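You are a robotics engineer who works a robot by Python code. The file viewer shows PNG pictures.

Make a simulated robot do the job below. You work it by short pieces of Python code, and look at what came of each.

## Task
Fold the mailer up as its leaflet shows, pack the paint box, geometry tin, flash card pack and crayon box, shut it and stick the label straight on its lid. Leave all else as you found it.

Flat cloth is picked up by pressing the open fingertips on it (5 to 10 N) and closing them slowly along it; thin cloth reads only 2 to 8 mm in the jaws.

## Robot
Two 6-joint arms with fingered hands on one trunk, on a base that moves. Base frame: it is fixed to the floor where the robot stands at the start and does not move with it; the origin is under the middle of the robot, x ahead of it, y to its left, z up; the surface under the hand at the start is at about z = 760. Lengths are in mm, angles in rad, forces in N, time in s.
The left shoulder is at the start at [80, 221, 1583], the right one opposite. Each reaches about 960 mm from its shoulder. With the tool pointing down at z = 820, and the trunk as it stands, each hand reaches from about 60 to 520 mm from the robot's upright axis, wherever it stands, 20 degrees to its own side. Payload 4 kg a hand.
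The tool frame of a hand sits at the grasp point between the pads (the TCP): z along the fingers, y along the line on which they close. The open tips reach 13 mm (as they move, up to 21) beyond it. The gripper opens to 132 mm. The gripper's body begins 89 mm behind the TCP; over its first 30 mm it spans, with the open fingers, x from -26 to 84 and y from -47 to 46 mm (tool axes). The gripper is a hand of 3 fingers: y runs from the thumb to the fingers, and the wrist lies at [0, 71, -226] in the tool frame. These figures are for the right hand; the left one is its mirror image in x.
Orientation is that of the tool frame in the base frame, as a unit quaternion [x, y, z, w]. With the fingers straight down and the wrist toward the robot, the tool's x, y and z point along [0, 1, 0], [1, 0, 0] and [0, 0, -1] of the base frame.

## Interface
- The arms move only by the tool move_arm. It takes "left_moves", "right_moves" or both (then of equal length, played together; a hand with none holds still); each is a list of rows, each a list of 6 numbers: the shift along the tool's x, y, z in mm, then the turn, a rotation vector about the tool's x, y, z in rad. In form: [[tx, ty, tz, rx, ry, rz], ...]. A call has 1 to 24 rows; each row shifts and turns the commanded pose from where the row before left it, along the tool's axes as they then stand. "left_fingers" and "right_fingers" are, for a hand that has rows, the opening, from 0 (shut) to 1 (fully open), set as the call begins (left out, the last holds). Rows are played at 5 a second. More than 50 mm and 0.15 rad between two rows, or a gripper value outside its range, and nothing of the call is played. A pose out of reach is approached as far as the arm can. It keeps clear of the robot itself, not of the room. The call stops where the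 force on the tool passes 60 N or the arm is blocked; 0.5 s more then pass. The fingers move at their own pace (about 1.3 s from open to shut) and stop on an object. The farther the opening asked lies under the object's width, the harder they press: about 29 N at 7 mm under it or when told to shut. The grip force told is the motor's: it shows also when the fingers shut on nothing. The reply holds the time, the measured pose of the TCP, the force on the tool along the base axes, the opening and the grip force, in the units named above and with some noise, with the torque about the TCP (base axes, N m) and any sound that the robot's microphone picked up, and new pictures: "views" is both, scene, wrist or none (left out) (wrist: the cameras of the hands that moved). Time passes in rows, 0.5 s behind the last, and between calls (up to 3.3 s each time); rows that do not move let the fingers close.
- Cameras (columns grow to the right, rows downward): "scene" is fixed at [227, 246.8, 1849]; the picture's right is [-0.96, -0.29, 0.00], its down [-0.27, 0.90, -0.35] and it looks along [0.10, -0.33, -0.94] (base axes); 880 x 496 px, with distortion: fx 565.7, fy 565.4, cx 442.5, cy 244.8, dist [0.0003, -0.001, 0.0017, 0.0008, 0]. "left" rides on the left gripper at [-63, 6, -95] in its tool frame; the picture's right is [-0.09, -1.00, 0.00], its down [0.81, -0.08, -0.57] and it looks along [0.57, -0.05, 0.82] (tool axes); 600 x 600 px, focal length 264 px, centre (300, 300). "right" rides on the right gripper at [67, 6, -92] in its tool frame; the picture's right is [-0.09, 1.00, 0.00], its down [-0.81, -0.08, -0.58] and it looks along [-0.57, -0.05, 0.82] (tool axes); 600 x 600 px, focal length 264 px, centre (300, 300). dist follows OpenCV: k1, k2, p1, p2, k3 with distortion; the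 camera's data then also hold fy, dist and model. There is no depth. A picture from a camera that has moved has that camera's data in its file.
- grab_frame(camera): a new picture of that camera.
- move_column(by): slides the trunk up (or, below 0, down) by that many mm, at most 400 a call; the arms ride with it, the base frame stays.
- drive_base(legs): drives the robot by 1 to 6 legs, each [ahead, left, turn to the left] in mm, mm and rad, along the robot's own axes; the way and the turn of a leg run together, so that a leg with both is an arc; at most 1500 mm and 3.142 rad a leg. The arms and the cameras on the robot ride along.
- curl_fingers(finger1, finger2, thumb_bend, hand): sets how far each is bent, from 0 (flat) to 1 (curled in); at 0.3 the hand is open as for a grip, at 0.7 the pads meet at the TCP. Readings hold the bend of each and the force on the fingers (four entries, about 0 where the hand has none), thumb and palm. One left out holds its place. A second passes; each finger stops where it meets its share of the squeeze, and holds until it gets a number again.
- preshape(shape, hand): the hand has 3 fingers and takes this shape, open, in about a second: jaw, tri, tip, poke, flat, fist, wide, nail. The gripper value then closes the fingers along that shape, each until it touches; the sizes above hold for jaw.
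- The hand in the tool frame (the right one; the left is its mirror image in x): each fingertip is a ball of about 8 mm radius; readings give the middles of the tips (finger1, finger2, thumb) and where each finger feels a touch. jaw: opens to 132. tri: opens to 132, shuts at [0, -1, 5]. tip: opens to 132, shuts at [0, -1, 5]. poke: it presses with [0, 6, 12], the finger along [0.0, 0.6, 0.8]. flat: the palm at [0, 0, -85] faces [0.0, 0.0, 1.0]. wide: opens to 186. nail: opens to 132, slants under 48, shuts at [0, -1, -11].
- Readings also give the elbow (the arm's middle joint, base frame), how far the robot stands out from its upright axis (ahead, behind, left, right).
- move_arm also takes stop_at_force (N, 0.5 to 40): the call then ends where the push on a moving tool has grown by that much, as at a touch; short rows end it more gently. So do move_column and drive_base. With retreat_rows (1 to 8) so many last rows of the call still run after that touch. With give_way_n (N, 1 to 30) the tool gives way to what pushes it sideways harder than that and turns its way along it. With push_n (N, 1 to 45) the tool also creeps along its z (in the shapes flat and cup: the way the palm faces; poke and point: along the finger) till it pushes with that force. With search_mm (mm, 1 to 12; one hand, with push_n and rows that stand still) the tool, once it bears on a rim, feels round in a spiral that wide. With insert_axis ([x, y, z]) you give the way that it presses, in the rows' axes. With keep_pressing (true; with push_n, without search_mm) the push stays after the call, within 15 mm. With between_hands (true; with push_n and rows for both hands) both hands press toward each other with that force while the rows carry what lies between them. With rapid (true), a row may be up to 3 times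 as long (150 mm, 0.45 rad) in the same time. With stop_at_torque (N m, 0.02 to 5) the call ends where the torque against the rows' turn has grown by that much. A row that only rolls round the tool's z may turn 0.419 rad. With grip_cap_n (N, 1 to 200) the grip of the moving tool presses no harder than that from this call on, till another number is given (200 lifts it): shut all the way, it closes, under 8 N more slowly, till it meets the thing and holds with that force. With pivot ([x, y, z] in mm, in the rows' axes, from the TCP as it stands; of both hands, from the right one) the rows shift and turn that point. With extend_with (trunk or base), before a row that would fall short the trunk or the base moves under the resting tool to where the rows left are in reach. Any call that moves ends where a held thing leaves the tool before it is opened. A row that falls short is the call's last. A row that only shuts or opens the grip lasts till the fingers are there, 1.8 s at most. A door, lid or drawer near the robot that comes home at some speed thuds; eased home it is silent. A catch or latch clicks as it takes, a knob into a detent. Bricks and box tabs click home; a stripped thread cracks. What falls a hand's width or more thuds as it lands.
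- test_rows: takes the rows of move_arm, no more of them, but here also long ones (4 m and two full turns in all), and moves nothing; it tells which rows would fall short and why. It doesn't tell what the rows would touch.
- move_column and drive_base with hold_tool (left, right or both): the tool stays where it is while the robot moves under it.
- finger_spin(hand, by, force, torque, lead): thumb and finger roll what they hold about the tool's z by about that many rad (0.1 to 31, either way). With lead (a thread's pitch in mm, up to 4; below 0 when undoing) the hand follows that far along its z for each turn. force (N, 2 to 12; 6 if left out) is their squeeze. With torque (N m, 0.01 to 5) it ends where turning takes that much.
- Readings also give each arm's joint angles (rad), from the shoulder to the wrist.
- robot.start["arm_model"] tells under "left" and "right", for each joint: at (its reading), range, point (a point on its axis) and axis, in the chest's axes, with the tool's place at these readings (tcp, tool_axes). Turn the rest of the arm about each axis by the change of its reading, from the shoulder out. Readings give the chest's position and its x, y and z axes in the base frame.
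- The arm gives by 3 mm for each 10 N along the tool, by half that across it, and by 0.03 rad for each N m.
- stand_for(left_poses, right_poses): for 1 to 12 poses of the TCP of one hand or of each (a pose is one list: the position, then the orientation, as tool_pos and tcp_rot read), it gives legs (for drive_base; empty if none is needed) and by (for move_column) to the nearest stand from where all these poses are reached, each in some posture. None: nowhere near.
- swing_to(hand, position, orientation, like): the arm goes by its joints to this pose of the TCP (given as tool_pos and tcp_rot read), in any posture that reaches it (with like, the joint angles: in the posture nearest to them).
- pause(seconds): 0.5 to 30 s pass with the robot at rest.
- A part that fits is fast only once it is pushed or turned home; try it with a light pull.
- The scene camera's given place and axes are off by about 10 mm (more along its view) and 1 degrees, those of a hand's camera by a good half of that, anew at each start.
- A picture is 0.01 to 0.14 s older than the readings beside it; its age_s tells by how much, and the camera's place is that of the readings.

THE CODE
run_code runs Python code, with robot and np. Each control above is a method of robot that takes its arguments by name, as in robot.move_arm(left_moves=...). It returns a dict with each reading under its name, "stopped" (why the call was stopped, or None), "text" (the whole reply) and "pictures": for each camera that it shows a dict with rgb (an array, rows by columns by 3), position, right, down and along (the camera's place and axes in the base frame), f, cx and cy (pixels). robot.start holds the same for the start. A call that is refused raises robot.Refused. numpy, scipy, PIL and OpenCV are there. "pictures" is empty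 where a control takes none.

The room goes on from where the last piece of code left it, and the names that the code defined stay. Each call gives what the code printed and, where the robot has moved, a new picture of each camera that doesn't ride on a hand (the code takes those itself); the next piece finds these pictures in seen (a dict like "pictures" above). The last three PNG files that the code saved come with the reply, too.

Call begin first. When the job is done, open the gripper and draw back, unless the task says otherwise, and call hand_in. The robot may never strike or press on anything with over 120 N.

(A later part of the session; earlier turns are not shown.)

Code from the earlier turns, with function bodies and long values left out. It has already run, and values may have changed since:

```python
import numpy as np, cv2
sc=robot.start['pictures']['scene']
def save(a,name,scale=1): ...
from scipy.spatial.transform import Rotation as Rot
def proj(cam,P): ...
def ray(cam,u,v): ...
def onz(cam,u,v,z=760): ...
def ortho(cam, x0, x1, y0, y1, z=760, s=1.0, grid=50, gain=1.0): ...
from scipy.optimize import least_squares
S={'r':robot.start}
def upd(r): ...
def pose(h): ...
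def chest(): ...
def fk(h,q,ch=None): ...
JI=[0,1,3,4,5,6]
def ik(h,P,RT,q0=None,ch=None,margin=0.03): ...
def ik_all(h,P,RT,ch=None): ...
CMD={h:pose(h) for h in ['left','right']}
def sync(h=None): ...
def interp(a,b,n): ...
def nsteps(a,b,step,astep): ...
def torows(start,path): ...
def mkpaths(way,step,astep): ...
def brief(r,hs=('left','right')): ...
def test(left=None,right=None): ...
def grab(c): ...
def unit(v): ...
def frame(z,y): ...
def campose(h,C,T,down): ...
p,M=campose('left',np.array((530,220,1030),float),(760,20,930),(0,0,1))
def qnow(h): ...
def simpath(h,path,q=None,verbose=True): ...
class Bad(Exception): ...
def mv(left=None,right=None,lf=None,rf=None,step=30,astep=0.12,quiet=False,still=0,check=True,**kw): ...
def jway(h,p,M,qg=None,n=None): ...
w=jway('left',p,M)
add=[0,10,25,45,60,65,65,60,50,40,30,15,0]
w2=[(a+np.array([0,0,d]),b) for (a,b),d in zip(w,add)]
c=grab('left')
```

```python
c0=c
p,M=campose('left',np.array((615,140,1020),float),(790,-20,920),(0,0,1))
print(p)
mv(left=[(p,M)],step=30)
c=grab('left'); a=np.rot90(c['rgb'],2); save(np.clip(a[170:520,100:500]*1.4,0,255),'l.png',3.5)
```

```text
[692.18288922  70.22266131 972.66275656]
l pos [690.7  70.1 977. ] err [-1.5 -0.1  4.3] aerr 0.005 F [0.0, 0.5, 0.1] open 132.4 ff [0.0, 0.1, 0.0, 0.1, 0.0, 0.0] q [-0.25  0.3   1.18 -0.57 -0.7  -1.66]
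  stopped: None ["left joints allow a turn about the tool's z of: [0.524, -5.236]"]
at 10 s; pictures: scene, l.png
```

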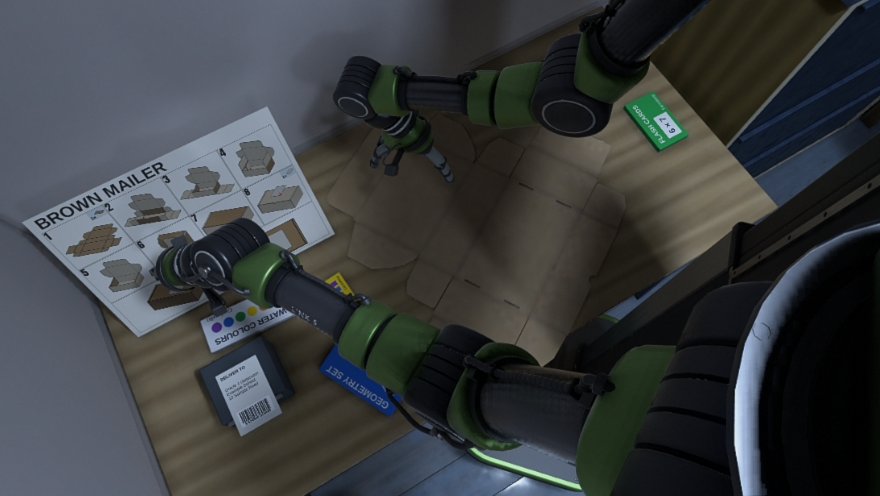

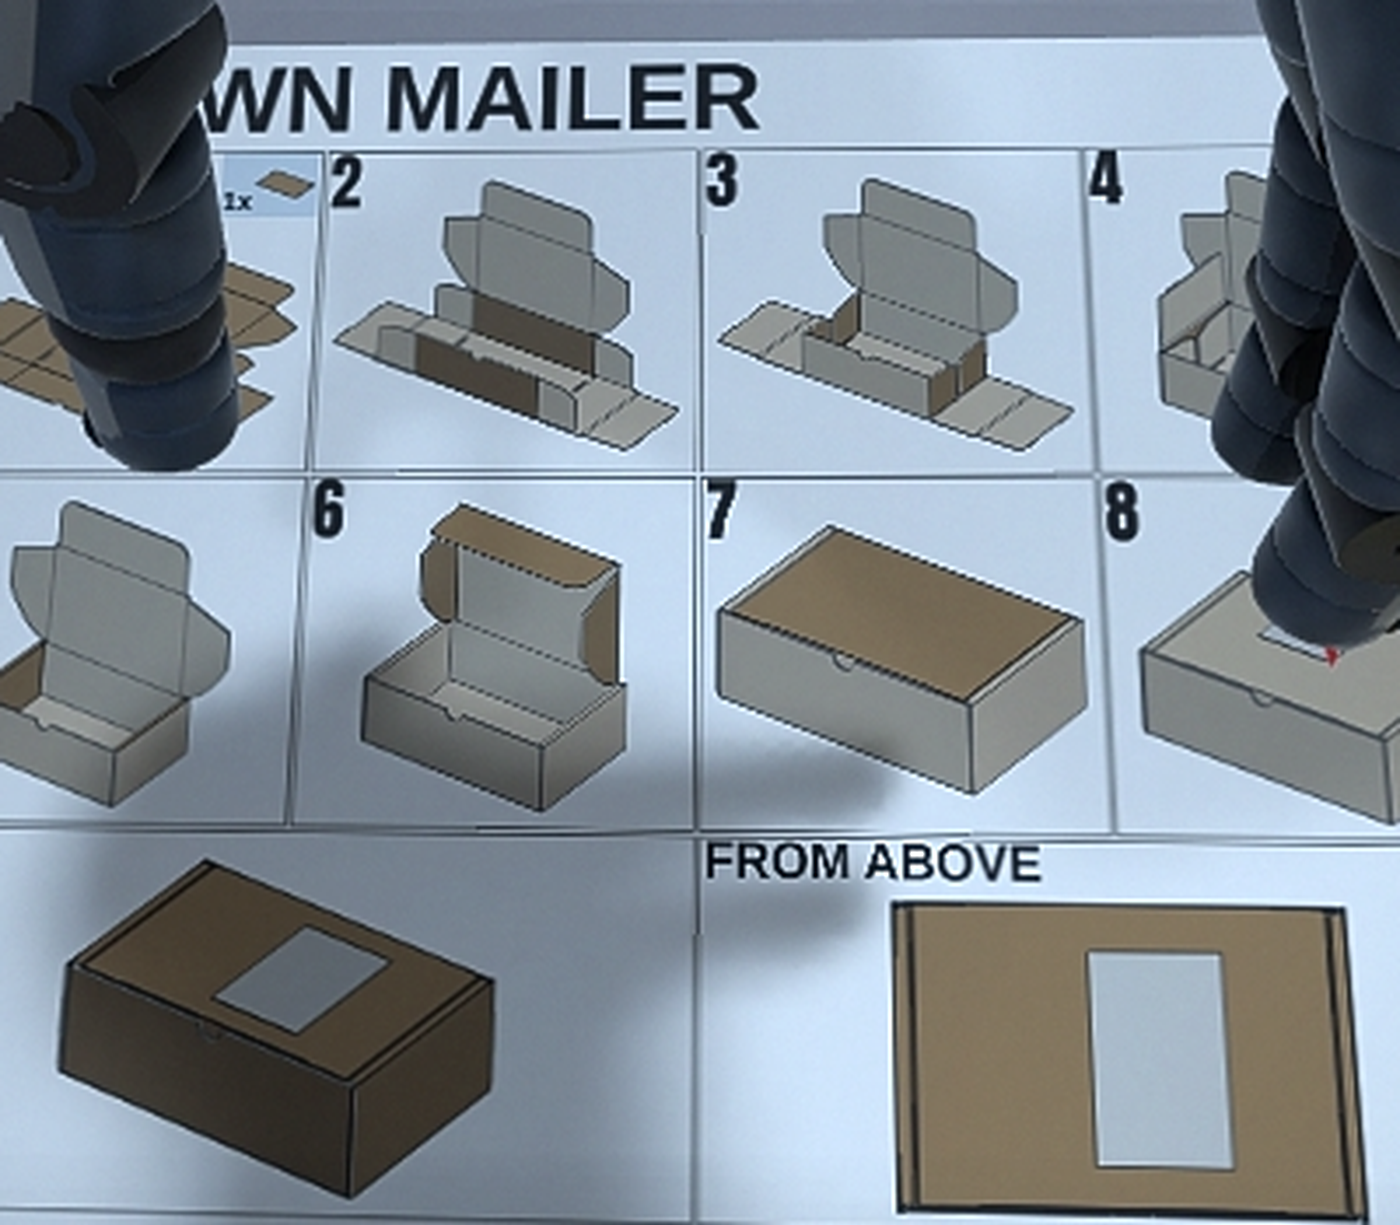

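```python
LEAF=[c0,c]
VIEWS=[]
def view(h,name=None):
    c=grab(h); c['h']=h; c['pose']=pose(h) if h!='scene' else None; VIEWS.append(c); return c
def azv(deg): return np.array([np.cos(np.radians(deg)),np.sin(np.radians(deg)),0])
cands=[((560,190,1050),(600,130,760),-42),((470,150,1030),(520,100,760),0),((520,60,1050),(520,80,760),-90),((380,200,1000),(450,60,760),-30),((330,20,1050),(330,-30,760),-60),((250,-20,1050),(230,-60,760),-12)]
for C,T,az in cands:
    p,M=campose('left',np.array(C,float),T,azv(az))
    q,e,a=ik('left',p,M); print(p.round(),M[:,2].round(2),q[JI].round(2),round(e,1),round(a,3))
```

```text
[573. 170. 938.] [-0.31  0.2  -0.93] [-0.28  0.47  0.88 -0.71 -1.34 -2.1 ] 0.0 0.0
[487. 130. 919.] [-0.42 -0.16 -0.89] [-0.24  0.42  0.91 -0.44 -1.74 -1.59] 0.0 0.0
[521.  71. 936.] [ 0.    0.63 -0.78] [-0.66  0.29  1.04 -0.92 -1.18 -2.52] 0.0 0.0
[405. 146. 903.] [-0.29 -0.22 -0.93] [-0.22 -0.04  1.52 -0.35 -1.43 -1.98] 0.0 0.0
[329.   4. 937.] [-0.29  0.35 -0.89] [-0.92  0.09  1.4  -0.66 -1.72 -2.  ] 0.0 0.0
[239. -34. 937.] [-0.62  0.01 -0.79] [-0.83  0.13  1.24 -0.18 -1.98 -1.38] 29.1 0.122
at 10 s; pictures: none, as the robot has not moved
```

```python
ims=[]
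for C,T,az in cands[:5]:
    p,M=campose('left',np.array(C,float),T,azv(az))
    mv(left=[(p+np.array([0,0,10]),M)],step=45,astep=0.14,still=2,quiet=True)
    c=view('left'); ims.append(np.rot90(c['rgb'],2))
def mosaic(ims,nc=3,gain=1.4):
    ims=[np.clip(i*gain,0,255).astype(np.uint8) for i in ims]
    while len(ims)%nc: ims.append(np.zeros_like(ims[0]))
    return np.vstack([np.hstack(ims[i:i+nc]) for i in range(0,len(ims),nc)])
save(mosaic(ims),'m.png')
```

```text
at 22 s; pictures: scene, m.png
```

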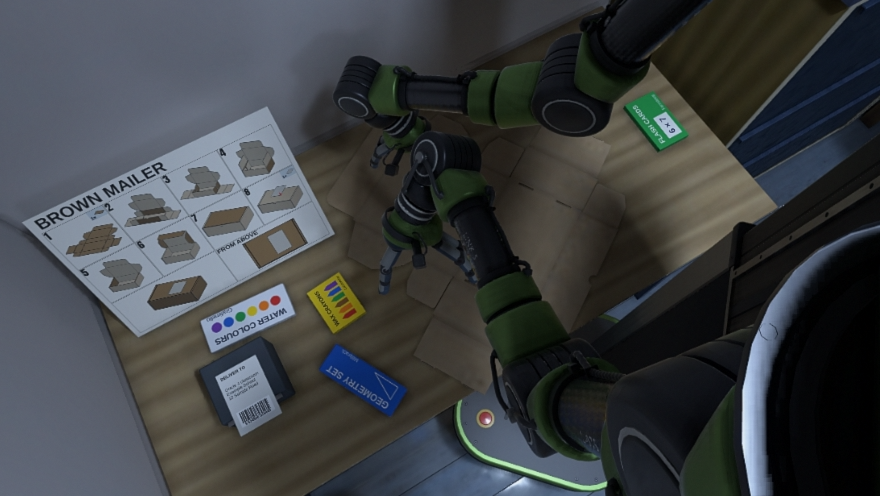

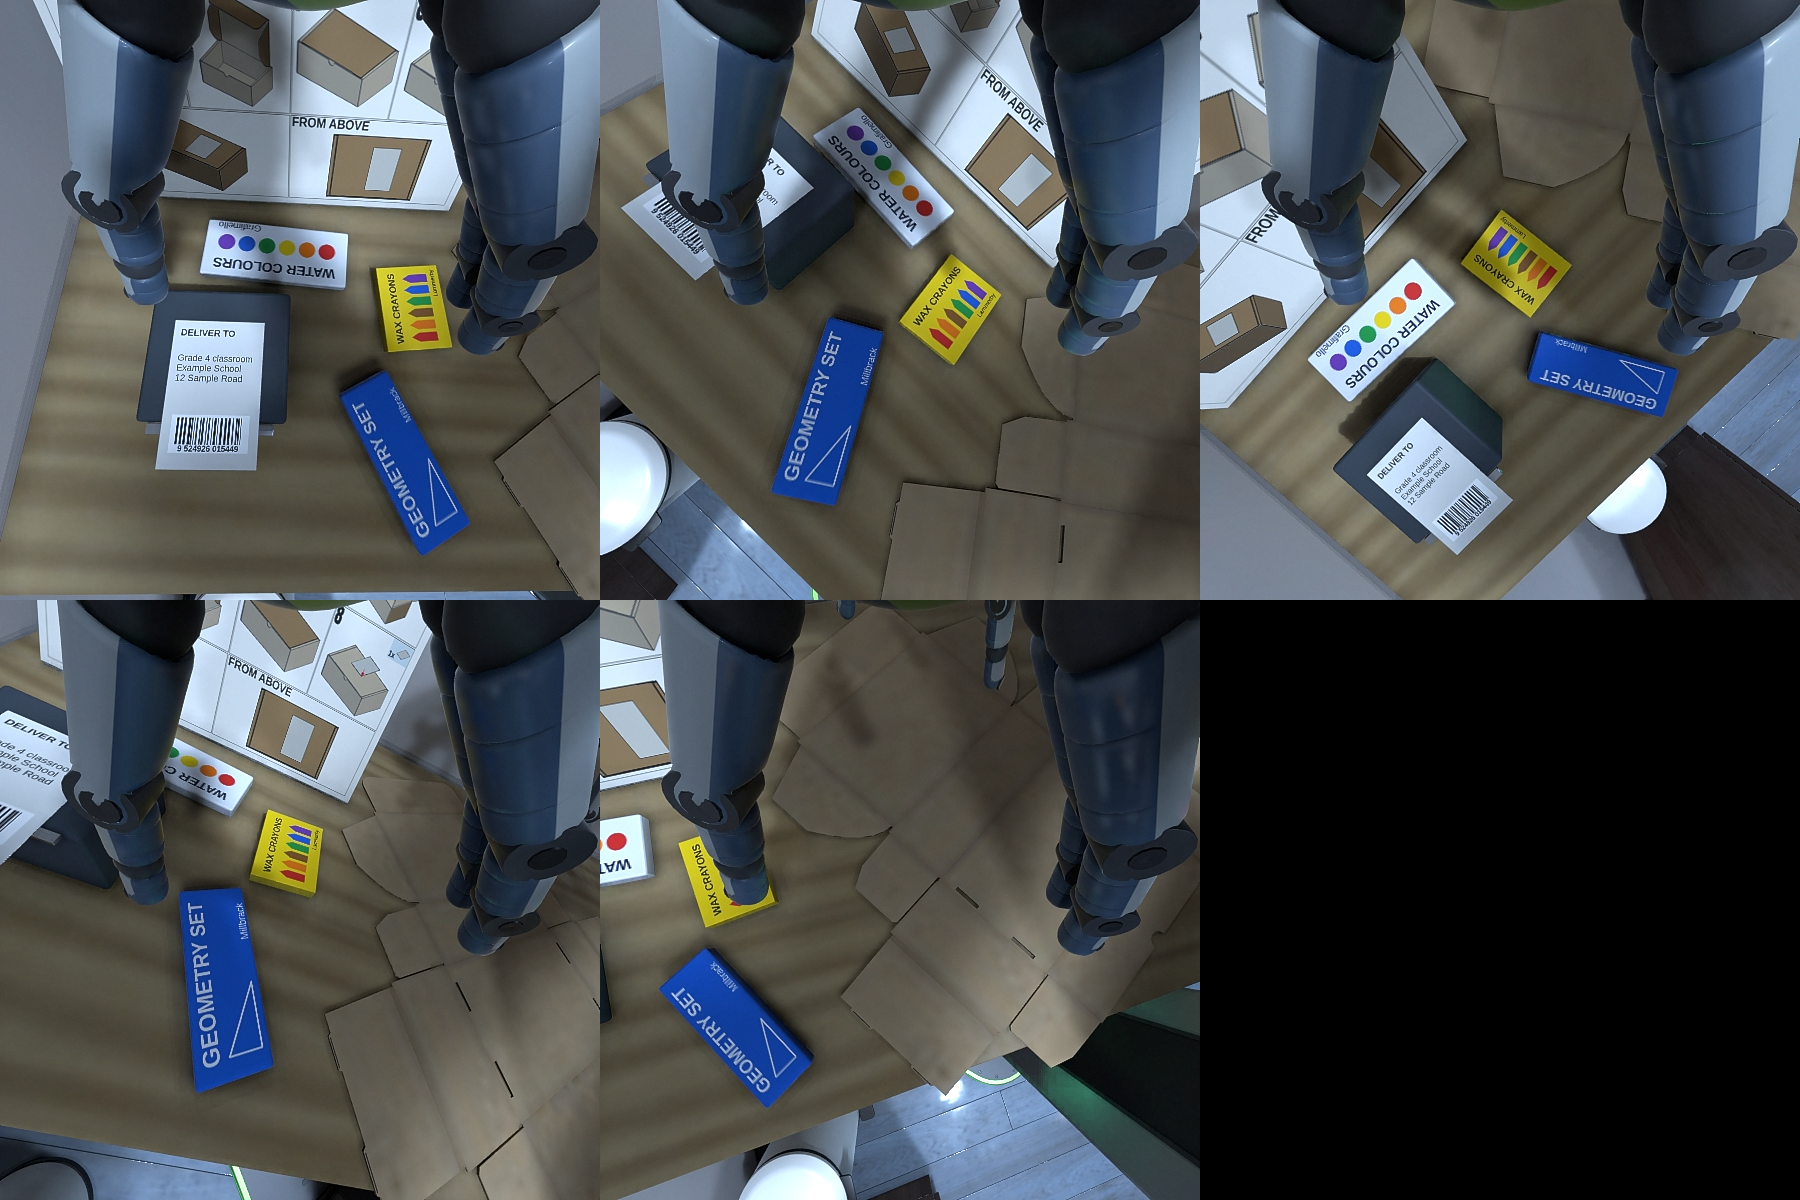

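```python
DOWN=lambda az: frame([0,0,-1],azv(az))   # tool down, tool y toward azimuth az
mv(left=[((380,300,1000),DOWN(180+10))],step=45,astep=0.14)
candsR=[((420,-120,1060),(480,-20,760),20),((430,0,1040),(520,90,760),50),((470,30,1060),(520,60,760),-10),((330,-20,1050),(400,40,760),0),((200,-120,1080),(220,-130,760),-12),((200,-280,1080),(220,-290,760),-12),((380,-260,1080),(400,-260,760),-12),((50,-480,1050),(20,-520,760),-80)]
for C,T,az in candsR:
    p,M=campose('right',np.array(C,float),T,azv(az))
    q,e,a=ik('right',p,M,[0,0,0,1.3,0.4,-1.3,1.8]); print(p.round(),M[:,2].round(2),q[JI].round(2),round(e,1),round(a,3))
```

```text
IK FAIL left 6 8 [ 380.  300. 1000.] 12.4 0.114 [ 0.15 -0.39  2.07 -0.15 -0.97 -3.  ]
Traceback (most recent call last):
  File "code12", line 3, in <module>
    mv(left=[((380,300,1000),DOWN(180+10))],step=45,astep=0.14)
    ~~^^^^^^^^^^^^^^^^^^^^^^^^^^^^^^^^^^^^^^^^^^^^^^^^^^^^^^^^^
  File "code7", line 21, in mv
    if simpath(h,pp[k-1::k]+[pp[-1]]) is None: raise Bad('path')
                                               ^^^^^^^^^^^^^^^^^
Bad: path
at 22 s; pictures: none, as the robot has not moved
```

```python
mv(left=[((380,330,960),DOWN(120))],step=45,astep=0.14)
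candsR=[((420,-120,1060),(480,-20,760),20),((430,0,1040),(520,90,760),50),((470,30,1060),(520,60,760),-10),((330,-20,1050),(400,40,760),0),((200,-120,1080),(220,-130,760),-12),((200,-280,1080),(220,-290,760),-12),((380,-260,1080),(400,-260,760),-12),((50,-480,1050),(20,-520,760),-80)]
for C,T,az in candsR:
    p,M=campose('right',np.array(C,float),T,azv(az))
    q,e,a=ik('right',p,M,[0,0,0,1.3,0.4,-1.3,1.8]); print(p.round(),M[:,2].round(2),q[JI].round(2),round(e,1),round(a,3))
```

```text
IK FAIL left 5 12 [357. 182. 954.] 14.0 0.127 [-0.42 -0.4   1.94 -0.33 -0.98 -3.  ]
Traceback (most recent call last):
  File "code13", line 2, in <module>
    mv(left=[((380,330,960),DOWN(120))],step=45,astep=0.14)
    ~~^^^^^^^^^^^^^^^^^^^^^^^^^^^^^^^^^^^^^^^^^^^^^^^^^^^^^
  File "code7", line 21, in mv
    if simpath(h,pp[k-1::k]+[pp[-1]]) is None: raise Bad('path')
                                               ^^^^^^^^^^^^^^^^^
Bad: path
at 22 s; pictures: none, as the robot has not moved
```

```python
mv(left=[((350,380,960),DOWN(-80))],step=45,astep=0.14)
candsR=[((420,-120,1060),(480,-20,760),20),((430,0,1040),(520,90,760),50),((470,30,1060),(520,60,760),-10),((330,-20,1050),(400,40,760),0),((200,-120,1080),(220,-130,760),-12),((200,-280,1080),(220,-290,760),-12),((380,-260,1080),(400,-260,760),-12),((50,-480,1050),(20,-520,760),-80)]
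for C,T,az in candsR:
    p,M=campose('right',np.array(C,float),T,azv(az))
    q,e,a=ik('right',p,M,[0,0,0,1.3,0.4,-1.3,1.8]); print(p.round(),M[:,2].round(2),q[JI].round(2),round(e,1),round(a,3))
```

```text
l pos [351.7 381.1 959.7] err [ 1.7  1.1 -0.3] aerr 0.003 F [0.4, -1.1, -1.1] open 132.4 ff [0.1, 0.0, 0.0, 0.1, 0.1, 0.0] q [ 0.31 -0.22  1.84 -0.69 -1.52 -1.7 ]
  stopped: None ["left joints allow a turn about the tool's z of: [1.047, -0.698]"]
[443. -84. 955.] [-0.38  0.1  -0.92] [ 0.21 -0.34  1.61  0.79 -0.57  2.97] 102.7 1.162
[464.  35. 938.] [-0.09 -0.17 -0.98] [-0.29 -0.15  1.37  0.74 -0.2   2.97] 78.3 1.015
[490.  41. 949.] [-0.42  0.19 -0.89] [-0.54  0.75  0.42  2.83  1.78  2.01] 5.2 0.077
[358.   2. 942.] [-0.37  0.19 -0.91] [-0.62  0.14  1.38  2.83  1.98  1.86] 5.2 0.033
[ 209. -124.  967.] [-0.51  0.09 -0.86] [ 1.84 -1.12  2.03  0.3  -0.51  2.67] 119.5 0.628
[ 209. -284.  967.] [-0.51  0.09 -0.86] [ 1.57 -1.03  2.22  0.19 -0.55  2.97] 108.0 0.642
[ 389. -261.  967.] [-0.51  0.12 -0.85] [ 0.99 -0.68  2.    0.54 -0.66  2.97] 147.0 1.171
[  39. -497.  938.] [-0.19  0.45 -0.87] [ 1.38 -0.02  1.47 -0.84 -1.82 -1.86] 0.0 0.0
at 25 s; pictures: scene
```

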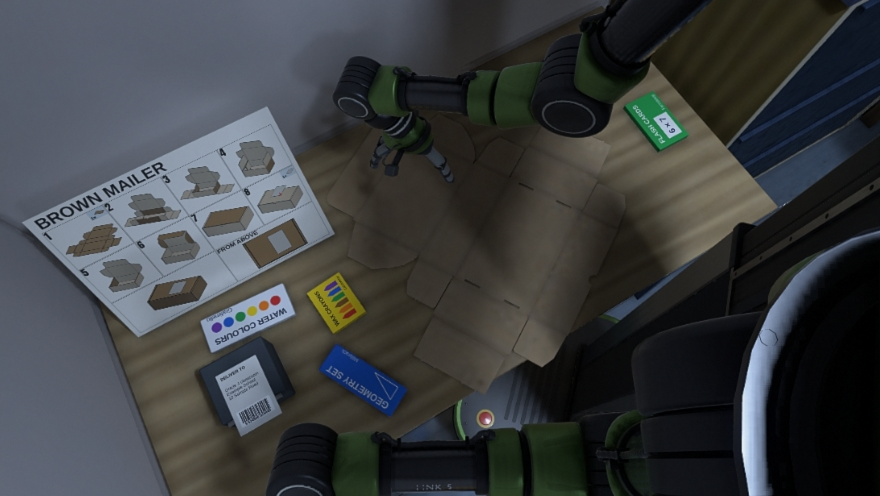

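```python
candsR=[((380,-200,1040),(450,-150,760),10),((400,-120,1050),(480,-20,760),20),((420,0,1040),(520,90,760),50),((430,30,1050),(540,60,760),0),((300,-20,1050),(420,40,760),10),((170,-140,1060),(280,-130,760),0),((170,-280,1060),(280,-300,760),-12),((50,-450,1050),(20,-520,760),-80)]
for C,T,az in candsR:
    p,M=campose('right',np.array(C,float),T,azv(az))
    q,e,a=ik('right',p,M,[0,0,0,1.3,-0.4,-1.3,-1.8]); print(p.round(),M[:,2].round(2),q[JI].round(2),round(e,1),round(a,3))
p,M=campose('right',np.array(candsR[0][0],float),candsR[0][1],azv(candsR[0][2]))
w=jway('right',p,M,[0,0,0,1.3,-0.4,-1.3,-1.8]);print(np.array([x[0] for x in w]).round())
```

```text
[ 409. -180.  932.] [-0.35  0.06 -0.93] [-0.24  0.06  1.45 -0.57 -1.76 -1.78] 0.0 0.0
[430. -84. 947.] [-0.31  0.11 -0.94] [-0.42  0.13  1.44 -0.47 -1.74 -1.75] 0.0 0.0
[458.  34. 939.] [-0.05 -0.17 -0.98] [-0.79  0.27  1.2  -0.77 -1.51 -1.74] 0.0 0.0
[472.  41. 945.] [-0.25  0.1  -0.96] [-0.61  0.49  0.9  -0.41 -1.85 -1.17] 0.0 0.0
[344.   1. 948.] [-0.21  0.09 -0.97] [-0.74  0.05  1.54 -0.45 -1.96 -1.27] 0.0 0.0
[ 211. -137.  954.] [-0.26  0.03 -0.97] [-0.64 -0.43  1.96 -0.45 -1.98 -1.22] 8.2 0.066
[ 211. -288.  954.] [-0.25  0.06 -0.97] [ 0.05 -0.49  2.   -0.66 -1.76 -1.64] 0.0 0.0
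[  39. -478.  941.] [-0.2   0.36 -0.91] [ 1.35 -0.13  1.61 -0.84 -1.79 -1.8 ] 0.0 0.0
[[ 440. -221.  867.]
 [ 443. -214.  869.]
 [ 446. -208.  871.]
 [ 447. -201.  874.]
 [ 448. -195.  877.]
 [ 447. -189.  881.]
 [ 446. -183.  884.]
 [ 444. -179.  888.]
 [ 441. -175.  892.]
 [ 438. -172.  896.]
 [ 434. -171.  900.]
 [ 430. -170.  905.]
 [ 426. -170.  910.]
 [ 421. -171.  915.]
 [ 417. -173.  920.]
 [ 413. -176.  926.]
 [ 409. -180.  932.]]
at 25 s; pictures: none, as the robot has not moved
```

```python
mv(right=w,step=48,astep=0.145,quiet=True)
ims=[]
for i in [0,1,2,3,4,6,7]:
    C,T,az=candsR[i]
    p,M=campose('right',np.array(C,float),T,azv(az))
    mv(right=jway('right',p,M),step=48,astep=0.145,still=2,quiet=True)
    c=view('right'); ims.append(np.rot90(c['rgb'],2))
save(mosaic(ims),'m.png')
```

```text
at 46 s; pictures: scene, m.png
```

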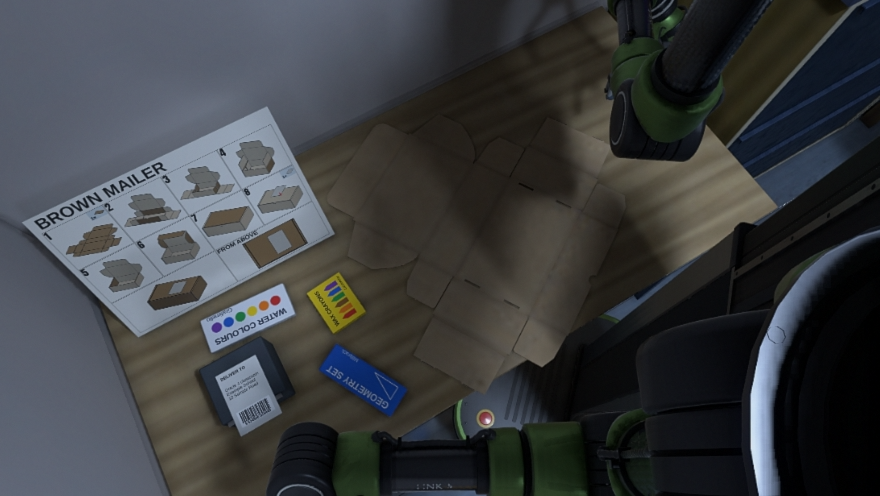

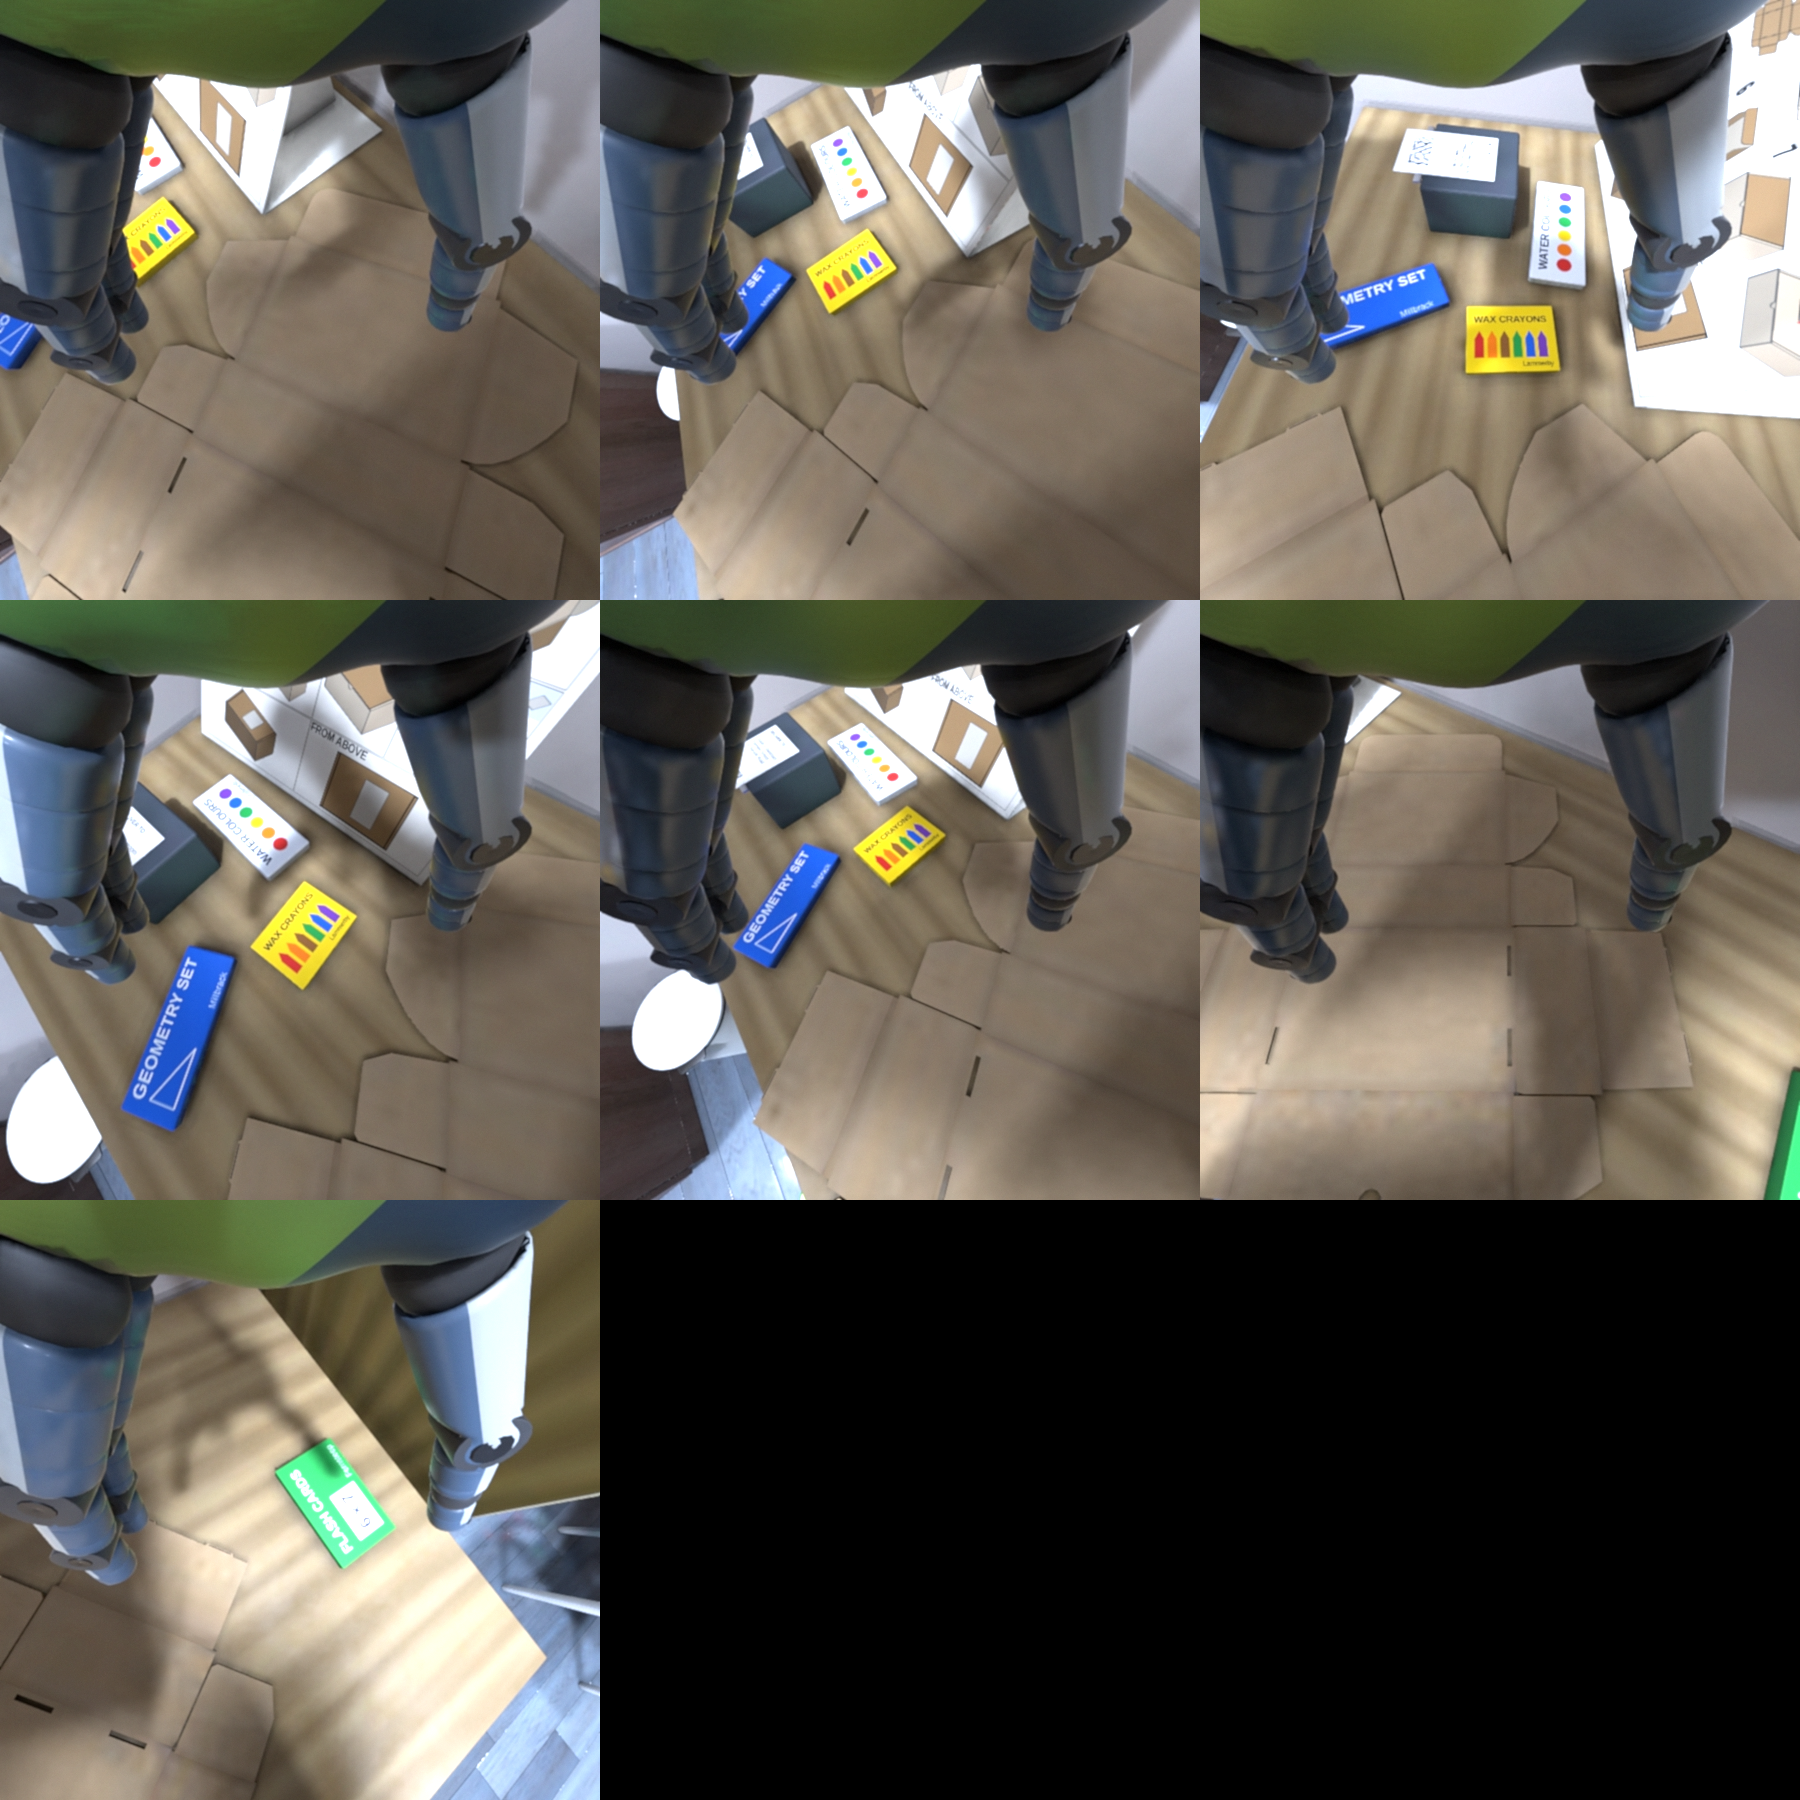

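```python
sc0=dict(sc); sc0['h']='scene'; VIEWS.append(sc0)
sc1=dict(seen['scene']); sc1['h']='scene'; VIEWS.append(sc1)
X0,X1,Y0,Y1,ZZ,SS=-150,800,-700,330,775,1.5
def handmask(h):
    st=np.stack([v['rgb'].astype(float) for v in VIEWS if v['h']==h])
    m=np.ones((600,600),np.uint8)*255
    if h=='left': polys=[[(50,0),(200,0),(200,120),(175,310),(120,310),(55,200)],[(420,0),(600,0),(600,290),(510,360),(440,350)]]
    else: polys=[[(0,0),(540,0),(540,260),(480,340),(420,340),(380,100),(160,100),(150,390),(90,390),(0,340)]]
    for p_ in polys: cv2.fillPoly(m,[np.array(p_,np.int32)],0)
    return np.rot90(m,2).copy()
HM={h:handmask(h) for h in ['left','right']}
sift=cv2.SIFT_create(contrastThreshold=0.015)
FE=[]
for v in VIEWS:
    o=ortho(v,X0,X1,Y0,Y1,ZZ,SS,0)
    mk=dict(v); mk['rgb']=np.dstack([HM[v['h']]]*3) if v['h']!='scene' else np.full_like(v['rgb'],255)
    m=ortho(mk,X0,X1,Y0,Y1,ZZ,SS,0)[...,0]; m=cv2.erode((m>200).astype(np.uint8)*255,np.ones((15,15)))
    g=cv2.cvtColor(o,cv2.COLOR_RGB2GRAY); g=np.clip(g*(110/max(1,g[m>0].mean())),0,255).astype(np.uint8)
    kp,de=sift.detectAndCompute(g,m)
    xy=np.array([[X1-k.pt[1]/SS,Y1-k.pt[0]/SS,ZZ] for k in kp]); sz=np.array([k.size for k in kp])
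    ok=sz<25
    FE.append((xy[ok],proj(v,xy[ok]),de[ok]))
MT=[]
bf=cv2.BFMatcher()
for i in range(len(VIEWS)):
    for j in range(i+1,len(VIEWS)):
        if VIEWS[i]['h']=='scene' and VIEWS[j]['h']=='scene': continue
        ms=bf.knnMatch(FE[i][2],FE[j][2],k=2)
        for a,b in ms:
            if a.distance<0.7*b.distance and np.linalg.norm(FE[i][0][a.queryIdx]-FE[j][0][a.trainIdx])<60:
                MT.append((i,j,FE[i][1][a.queryIdx],FE[j][1][a.trainIdx]))
print(len(MT))
from collections import Counter
print(Counter((VIEWS[m[0]]['h'],VIEWS[m[1]]['h']) for m in MT))
CAL={h:np.zeros(6) for h in ['left','right','scene']}
def fix(c,par=None,h=None):
    h=h or c['h']; par=CAL[h] if par is None else par
    A=np.stack([c.get('right0',c['right']),c.get('down0',c['down']),c.get('along0',c['along'])],1); p0=c.get('position0',c['position'])
    o=dict(c); o['h']=h; o['right0'],o['down0'],o['along0'],o['position0']=A[:,0],A[:,1],A[:,2],p0
    B=A@Rot.from_rotvec(par[3:]).as_matrix()
    o['position']=p0+A@par[:3]; o['right'],o['down'],o['along']=B[:,0],B[:,1],B[:,2]
    return o
def lray(c,uv):
    x=(uv[0]-c['cx'])/c['f']; y=(uv[1]-c['cy'])/c.get('fy',c['f'])
    if 'dist' in c: x,y=cv2.undistortPoints(np.array([[[x,y]]],float),np.eye(3),np.array(c['dist'],float))[0,0]
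    return unit([x,y,1])
I=np.array([m[0] for m in MT]);J=np.array([m[1] for m in MT])
DI=np.array([lray(VIEWS[m[0]],m[2]) for m in MT]);DJ=np.array([lray(VIEWS[m[1]],m[3]) for m in MT])
FF=np.array([v['f'] for v in VIEWS])
def geo(x):
    par={'left':x[:6],'right':x[6:12],'scene':x[12:18]}
    cs=[fix(v,par[v['h']]) for v in VIEWS]
    P=np.array([c['position'] for c in cs]); A=np.array([np.stack([c['right'],c['down'],c['along']],1) for c in cs])
    a=np.einsum('nij,nj->ni',A[I],DI); b=np.einsum('nij,nj->ni',A[J],DJ)
    w=P[J]-P[I]; n=np.cross(a,b); nn=np.linalg.norm(n,axis=1)
    d=(w*n).sum(1)/nn
    t=(np.cross(w,b)*n).sum(1)/nn**2; u=(np.cross(w,a)*n).sum(1)/nn**2
    X=(P[I]+a*t[:,None]+P[J]+b*u[:,None])/2
    return d/np.sqrt((t/FF[I])**2+(u/FF[J])**2),X
sig=np.array(([4]*3+[0.008]*3)*2+[10]*3+[0.017]*3)
def res(x): return np.r_[geo(x)[0]/0.6*0.5,x/sig]
s=least_squares(res,np.zeros(18),loss='soft_l1',x_scale=sig)
s=least_squares(res,s.x,loss='cauchy',x_scale=sig)
print(s.x.round(4).reshape(3,6)); print('before',np.median(np.abs(geo(np.zeros(18))[0])),'after',np.median(np.abs(geo(s.x)[0])))
cov=np.linalg.inv(s.jac.T@s.jac); print(np.sqrt(np.diag(cov)).round(4).reshape(3,6))
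d,X=geo(s.x); ok=np.abs(d)<1
for nm,cx,r in [('crayon',(510,40),35),('geo',(410,165),60),('paint',(660,115),45),('label',(580,245),45),('flash',(-25,-560),50),('blank',(220,-130),200)]:
    k=ok&(np.linalg.norm(X[:,:2]-cx,axis=1)<r); print(nm,k.sum(),np.percentile(X[k,2],[25,50,75]).round(1) if k.sum() else '')
```

```text
5102
Counter({('left', 'left'): 1840, ('left', 'right'): 887, ('right', 'right'): 814, ('right', 'scene'): 800, ('left', 'scene'): 761})
[[-2.00500e+00 -2.65780e+00 -1.67630e+00  7.90000e-03  2.13000e-02
   2.40000e-03]
 [-4.16830e+00  1.04452e+01 -1.12010e+00  3.70000e-03 -2.60000e-03
  -8.00000e-04]
 [ 4.79300e-01  7.70330e+00  1.00968e+01 -1.90000e-03 -1.90000e-03
   1.15000e-02]]
before 2.7249208944318224 after 0.30897792864144524
[[4.1750e-01 5.4180e-01 3.5550e-01 1.8000e-03 1.2000e-03 5.0000e-04]
 [6.7310e-01 5.3860e-01 4.7460e-01 1.6000e-03 2.0000e-03 1.0000e-03]
 [2.6522e+00 4.3083e+00 1.1252e+00 3.8000e-03 2.3000e-03 1.1000e-03]]
crayon 714 [771.1 772.1 773.6]
geo 1463 [774.2 775.2 776.3]
paint 408 [771.5 772.7 773.7]
label 43 [833.2 837.5 838.7]
flash 12 [771.3 771.7 771.8]
blank 249 [757.9 759.8 761.2]
at 46 s; pictures: none, as the robot has not moved
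```

```python
CAL['left'],CAL['right'],CAL['scene']=s.x[:6],s.x[6:12],s.x[12:]
VIEWS=[fix(v) for v in VIEWS]
def grab(c): return fix(robot.grab_frame(camera=c)['pictures'][c],h=c)
def orthoF(cam,O,ex,ey,a0,a1,b0,b1,s=2.0,grid=20,gain=1.5,lab=1):
    # picture right = ex, picture up = ey
    As=a0+(np.arange(int((a1-a0)*s)))/s; Bs=b1-(np.arange(int((b1-b0)*s)))/s
    A,B=np.meshgrid(As,Bs)
    uv=proj(cam,np.array(O)+A[...,None]*ex+B[...,None]*ey).astype(np.float32)
    im=np.clip(cv2.remap(cam['rgb'],uv[...,0],uv[...,1],cv2.INTER_CUBIC)*float(gain),0,255).astype(np.uint8)
    if grid:
        for a in np.arange(np.ceil(a0/grid)*grid,a1,grid):
            for b in np.arange(np.ceil(b0/grid)*grid,b1,grid):
                cv2.circle(im,(int(round((a-a0)*s)),int(round((b1-b)*s))),1,(0,255,255),-1)
        for a in np.arange(np.ceil(a0/grid)*grid,a1,grid*lab): cv2.putText(im,str(int(a)),(int((a-a0)*s)-10,12),0,0.4,(0,255,255),1)
        for b in np.arange(np.ceil(b0/grid)*grid,b1,grid*lab): cv2.putText(im,str(int(b)),(2,int((b1-b)*s)+4),0,0.4,(0,255,255),1)
    return im
def tri(obs):
    A=np.zeros((3,3));b=np.zeros(3)
    for c,uv in obs:
        d=ray(c,*uv); Pm=np.eye(3)-np.outer(d,d); A+=Pm; b+=Pm@c['position']
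    X=np.linalg.solve(A,b); return X,[round(float(np.linalg.norm(proj(c,X)-uv)),1) for c,uv in obs]
hd=-12
O=np.array([190,-190,760.]); ey=azv(hd); ex=azv(hd-90)
save(orthoF(VIEWS[-1],O,ex,ey,-330,330,-190,450,2.0,20,2.0),'o1.png')
save(orthoF(VIEWS[10],O,ex,ey,-330,330,-190,450,2.0,20,1.3),'o2.png')
```

```text
at 46 s; pictures: o1.png, o2.png
```

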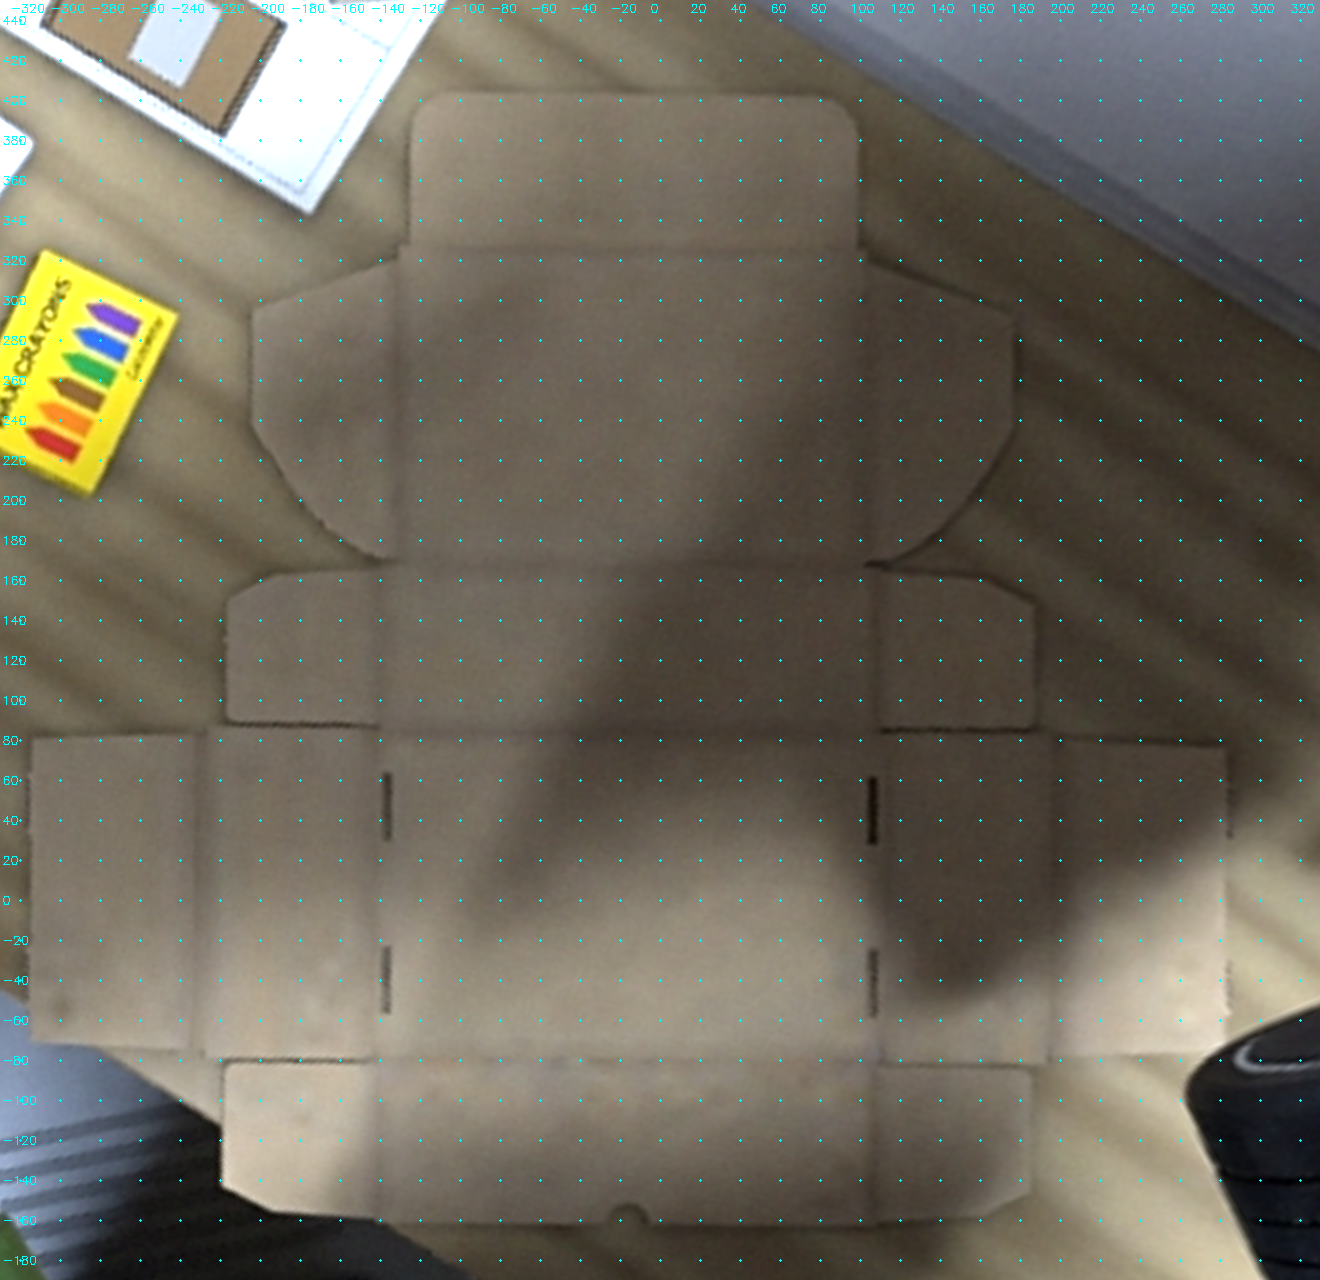

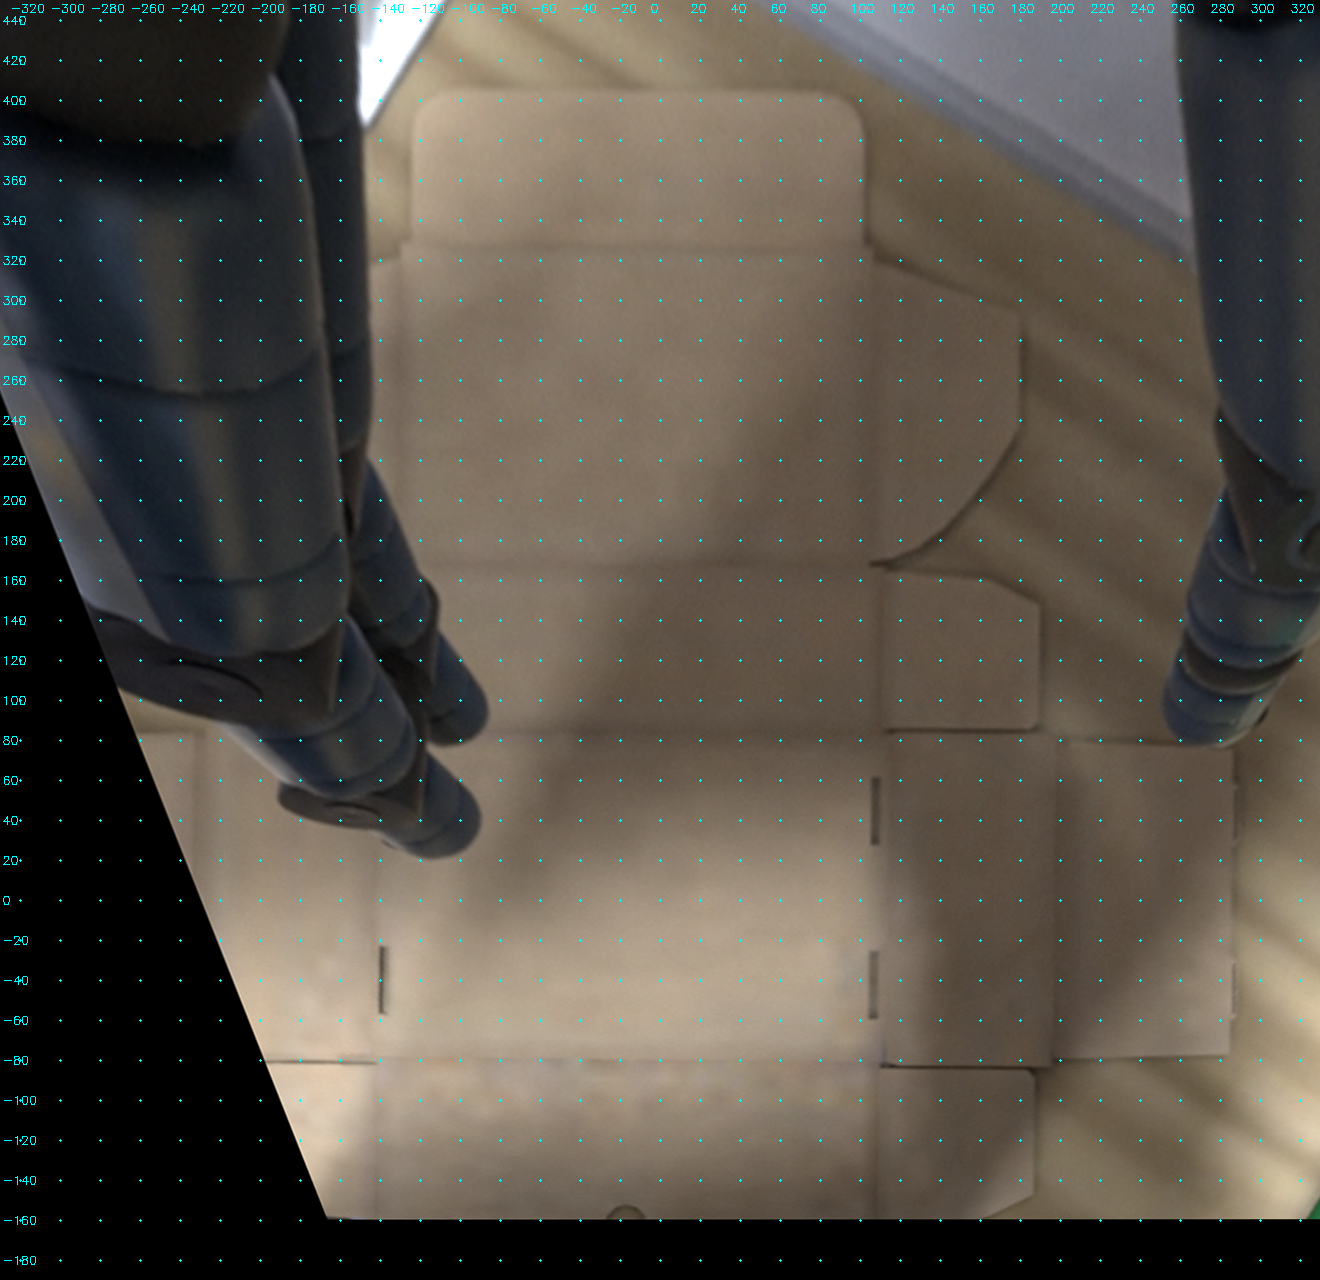

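```python
for C,T in [((30,-480,1050),(-500,-350,400)),((30,-500,1050),(-500,-200,500))]:
  for dn in [(0,0,1),(0,1,0),(0,-1,0)]:
    p,M=campose('right',np.array(C,float),T,dn)
    q,e,a=ik('right',p,M); print(p.round(),M[:,2].round(2),q[JI].round(2),round(e,1),round(a,3))
for C,T in [((50,500,1050),(-500,200,400))]:
  for dn in [(0,0,1),(0,1,0),(0,-1,0)]:
    p,M=campose('left',np.array(C,float),T,dn)
    q,e,a=ik('left',p,M); print(p.round(),M[:,2].round(2),q[JI].round(2),round(e,1),round(a,3))
```

```text
[ -42. -462.  964.] [-0.08  0.02 -1.  ] [ 1.84 -0.3   1.86 -0.26 -1.98 -0.16] 28.0 0.278
[ -41. -461.  963.] [-0.56 -0.44 -0.7 ] [ 1.84 -0.66  2.02 -2.83  1.02 -2.3 ] 35.4 0.174
[ -41. -465.  963.] [-0.46  0.69 -0.56] [ 1.49  0.1   1.1  -1.25 -1.98 -1.75] 19.4 0.121
[ -44. -458.  975.] [-0.19  0.11 -0.97] [ 1.84 -0.32  1.88 -0.16 -1.98  0.19] 33.6 0.334
[ -43. -457.  974.] [-0.67 -0.23 -0.7 ] [-1.54 -1.12  1.91  0.15 -1.16 -2.  ] 46.8 0.262
[ -44. -460.  974.] [-0.39  0.83 -0.4 ] [ 1.55  0.61  0.06 -1.07 -1.98 -1.37] 29.7 0.106
[-17. 463. 966.] [-0.14 -0.08 -0.99] [-1.34 -1.12  1.54  0.11  0.   -2.97] 151.7 0.31
[-19. 459. 969.] [-0.38 -0.81 -0.44] [ 1.49  0.61  0.06 -1.   -1.98 -1.37] 28.5 0.079
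[-20. 465. 967.] [-0.62  0.27 -0.74] [-1.58 -1.12  1.89  0.08 -1.16 -1.93] 46.8 0.26
at 46 s; pictures: none, as the robot has not moved
```

```python
for p,az in [((20,-600,870),-100),((50,-550,860),-110)]:
    q,e,a=ik('right',np.array(p,float),DOWN(az),[1.3,0,0,1.3,0,-1.8,0]); print(q[JI].round(2),e,a)
for p,az in [((60,580,860),110)]:
    q,e,a=ik('left',np.array(p,float),DOWN(az),[1.3,0,0,1.3,0,-1.8,0]); print(q[JI].round(2),e,a)
w=jway('right',np.array((20,-600,870.)),DOWN(-100),[1.3,0,0,1.3,0,-1.8,0]);print(np.array([x[0] for x in w]).round())
w2=jway('left',np.array((60,580,860.)),DOWN(110),[1.3,0,0,1.3,0,-1.8,0]);print(np.array([x[0] for x in w2]).round())
```

```text
[ 1.73  0.27  1.01  0.01 -1.98  0.02] 1.9657131077977858e-10 1.167641068329977e-12
[ 1.7   0.11  1.19  0.15 -1.98  0.23] 0.7709289296100855 0.003402785749394404
[ 1.67  0.21  1.06  0.17 -1.94  0.26] 2.0078684022749543e-07 1.1418639327618113e-09
[[  46. -487.  931.]
 [  51. -495.  922.]
 [  56. -504.  913.]
 [  60. -513.  906.]
 [  63. -523.  900.]
 [  65. -532.  894.]
 [  66. -541.  889.]
 [  66. -550.  885.]
 [  64. -559.  881.]
 [  62. -567.  878.]
 [  59. -574.  876.]
 [  55. -580.  874.]
 [  50. -586.  872.]
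 [  44. -591.  870.]
 [  39. -595.  870.]
 [  33. -597.  869.]
 [  26. -599.  869.]
 [  20. -600.  870.]]
[[350. 392. 950.]
 [349. 405. 940.]
 [346. 420. 932.]
 [342. 436. 924.]
 [336. 452. 917.]
 [328. 470. 910.]
 [318. 488. 904.]
 [306. 505. 898.]
 [290. 522. 892.]
 [273. 538. 887.]
 [254. 552. 882.]
 [232. 564. 877.]
 [209. 574. 873.]
 [185. 582. 869.]
 [160. 587. 866.]
 [134. 589. 863.]
 [109. 589. 861.]
 [ 84. 586. 860.]
 [ 60. 580. 860.]]
at 46 s; pictures: none, as the robot has not moved
```

```python
mv(right=w,step=48,astep=0.145,quiet=True)
a=grab('right')
w2=jway('left',np.array((200,500,860.)),DOWN(105),[1.0,0,0,1.3,0,-1.8,0.8])
mv(left=w2,step=48,astep=0.145,quiet=True)
b=grab('left')
save(mosaic([np.rot90(a['rgb'],2),np.rot90(b['rgb'],2)],2,1.3),'m.png',1.3)
```

```text
at 61 s; pictures: scene, m.png
```

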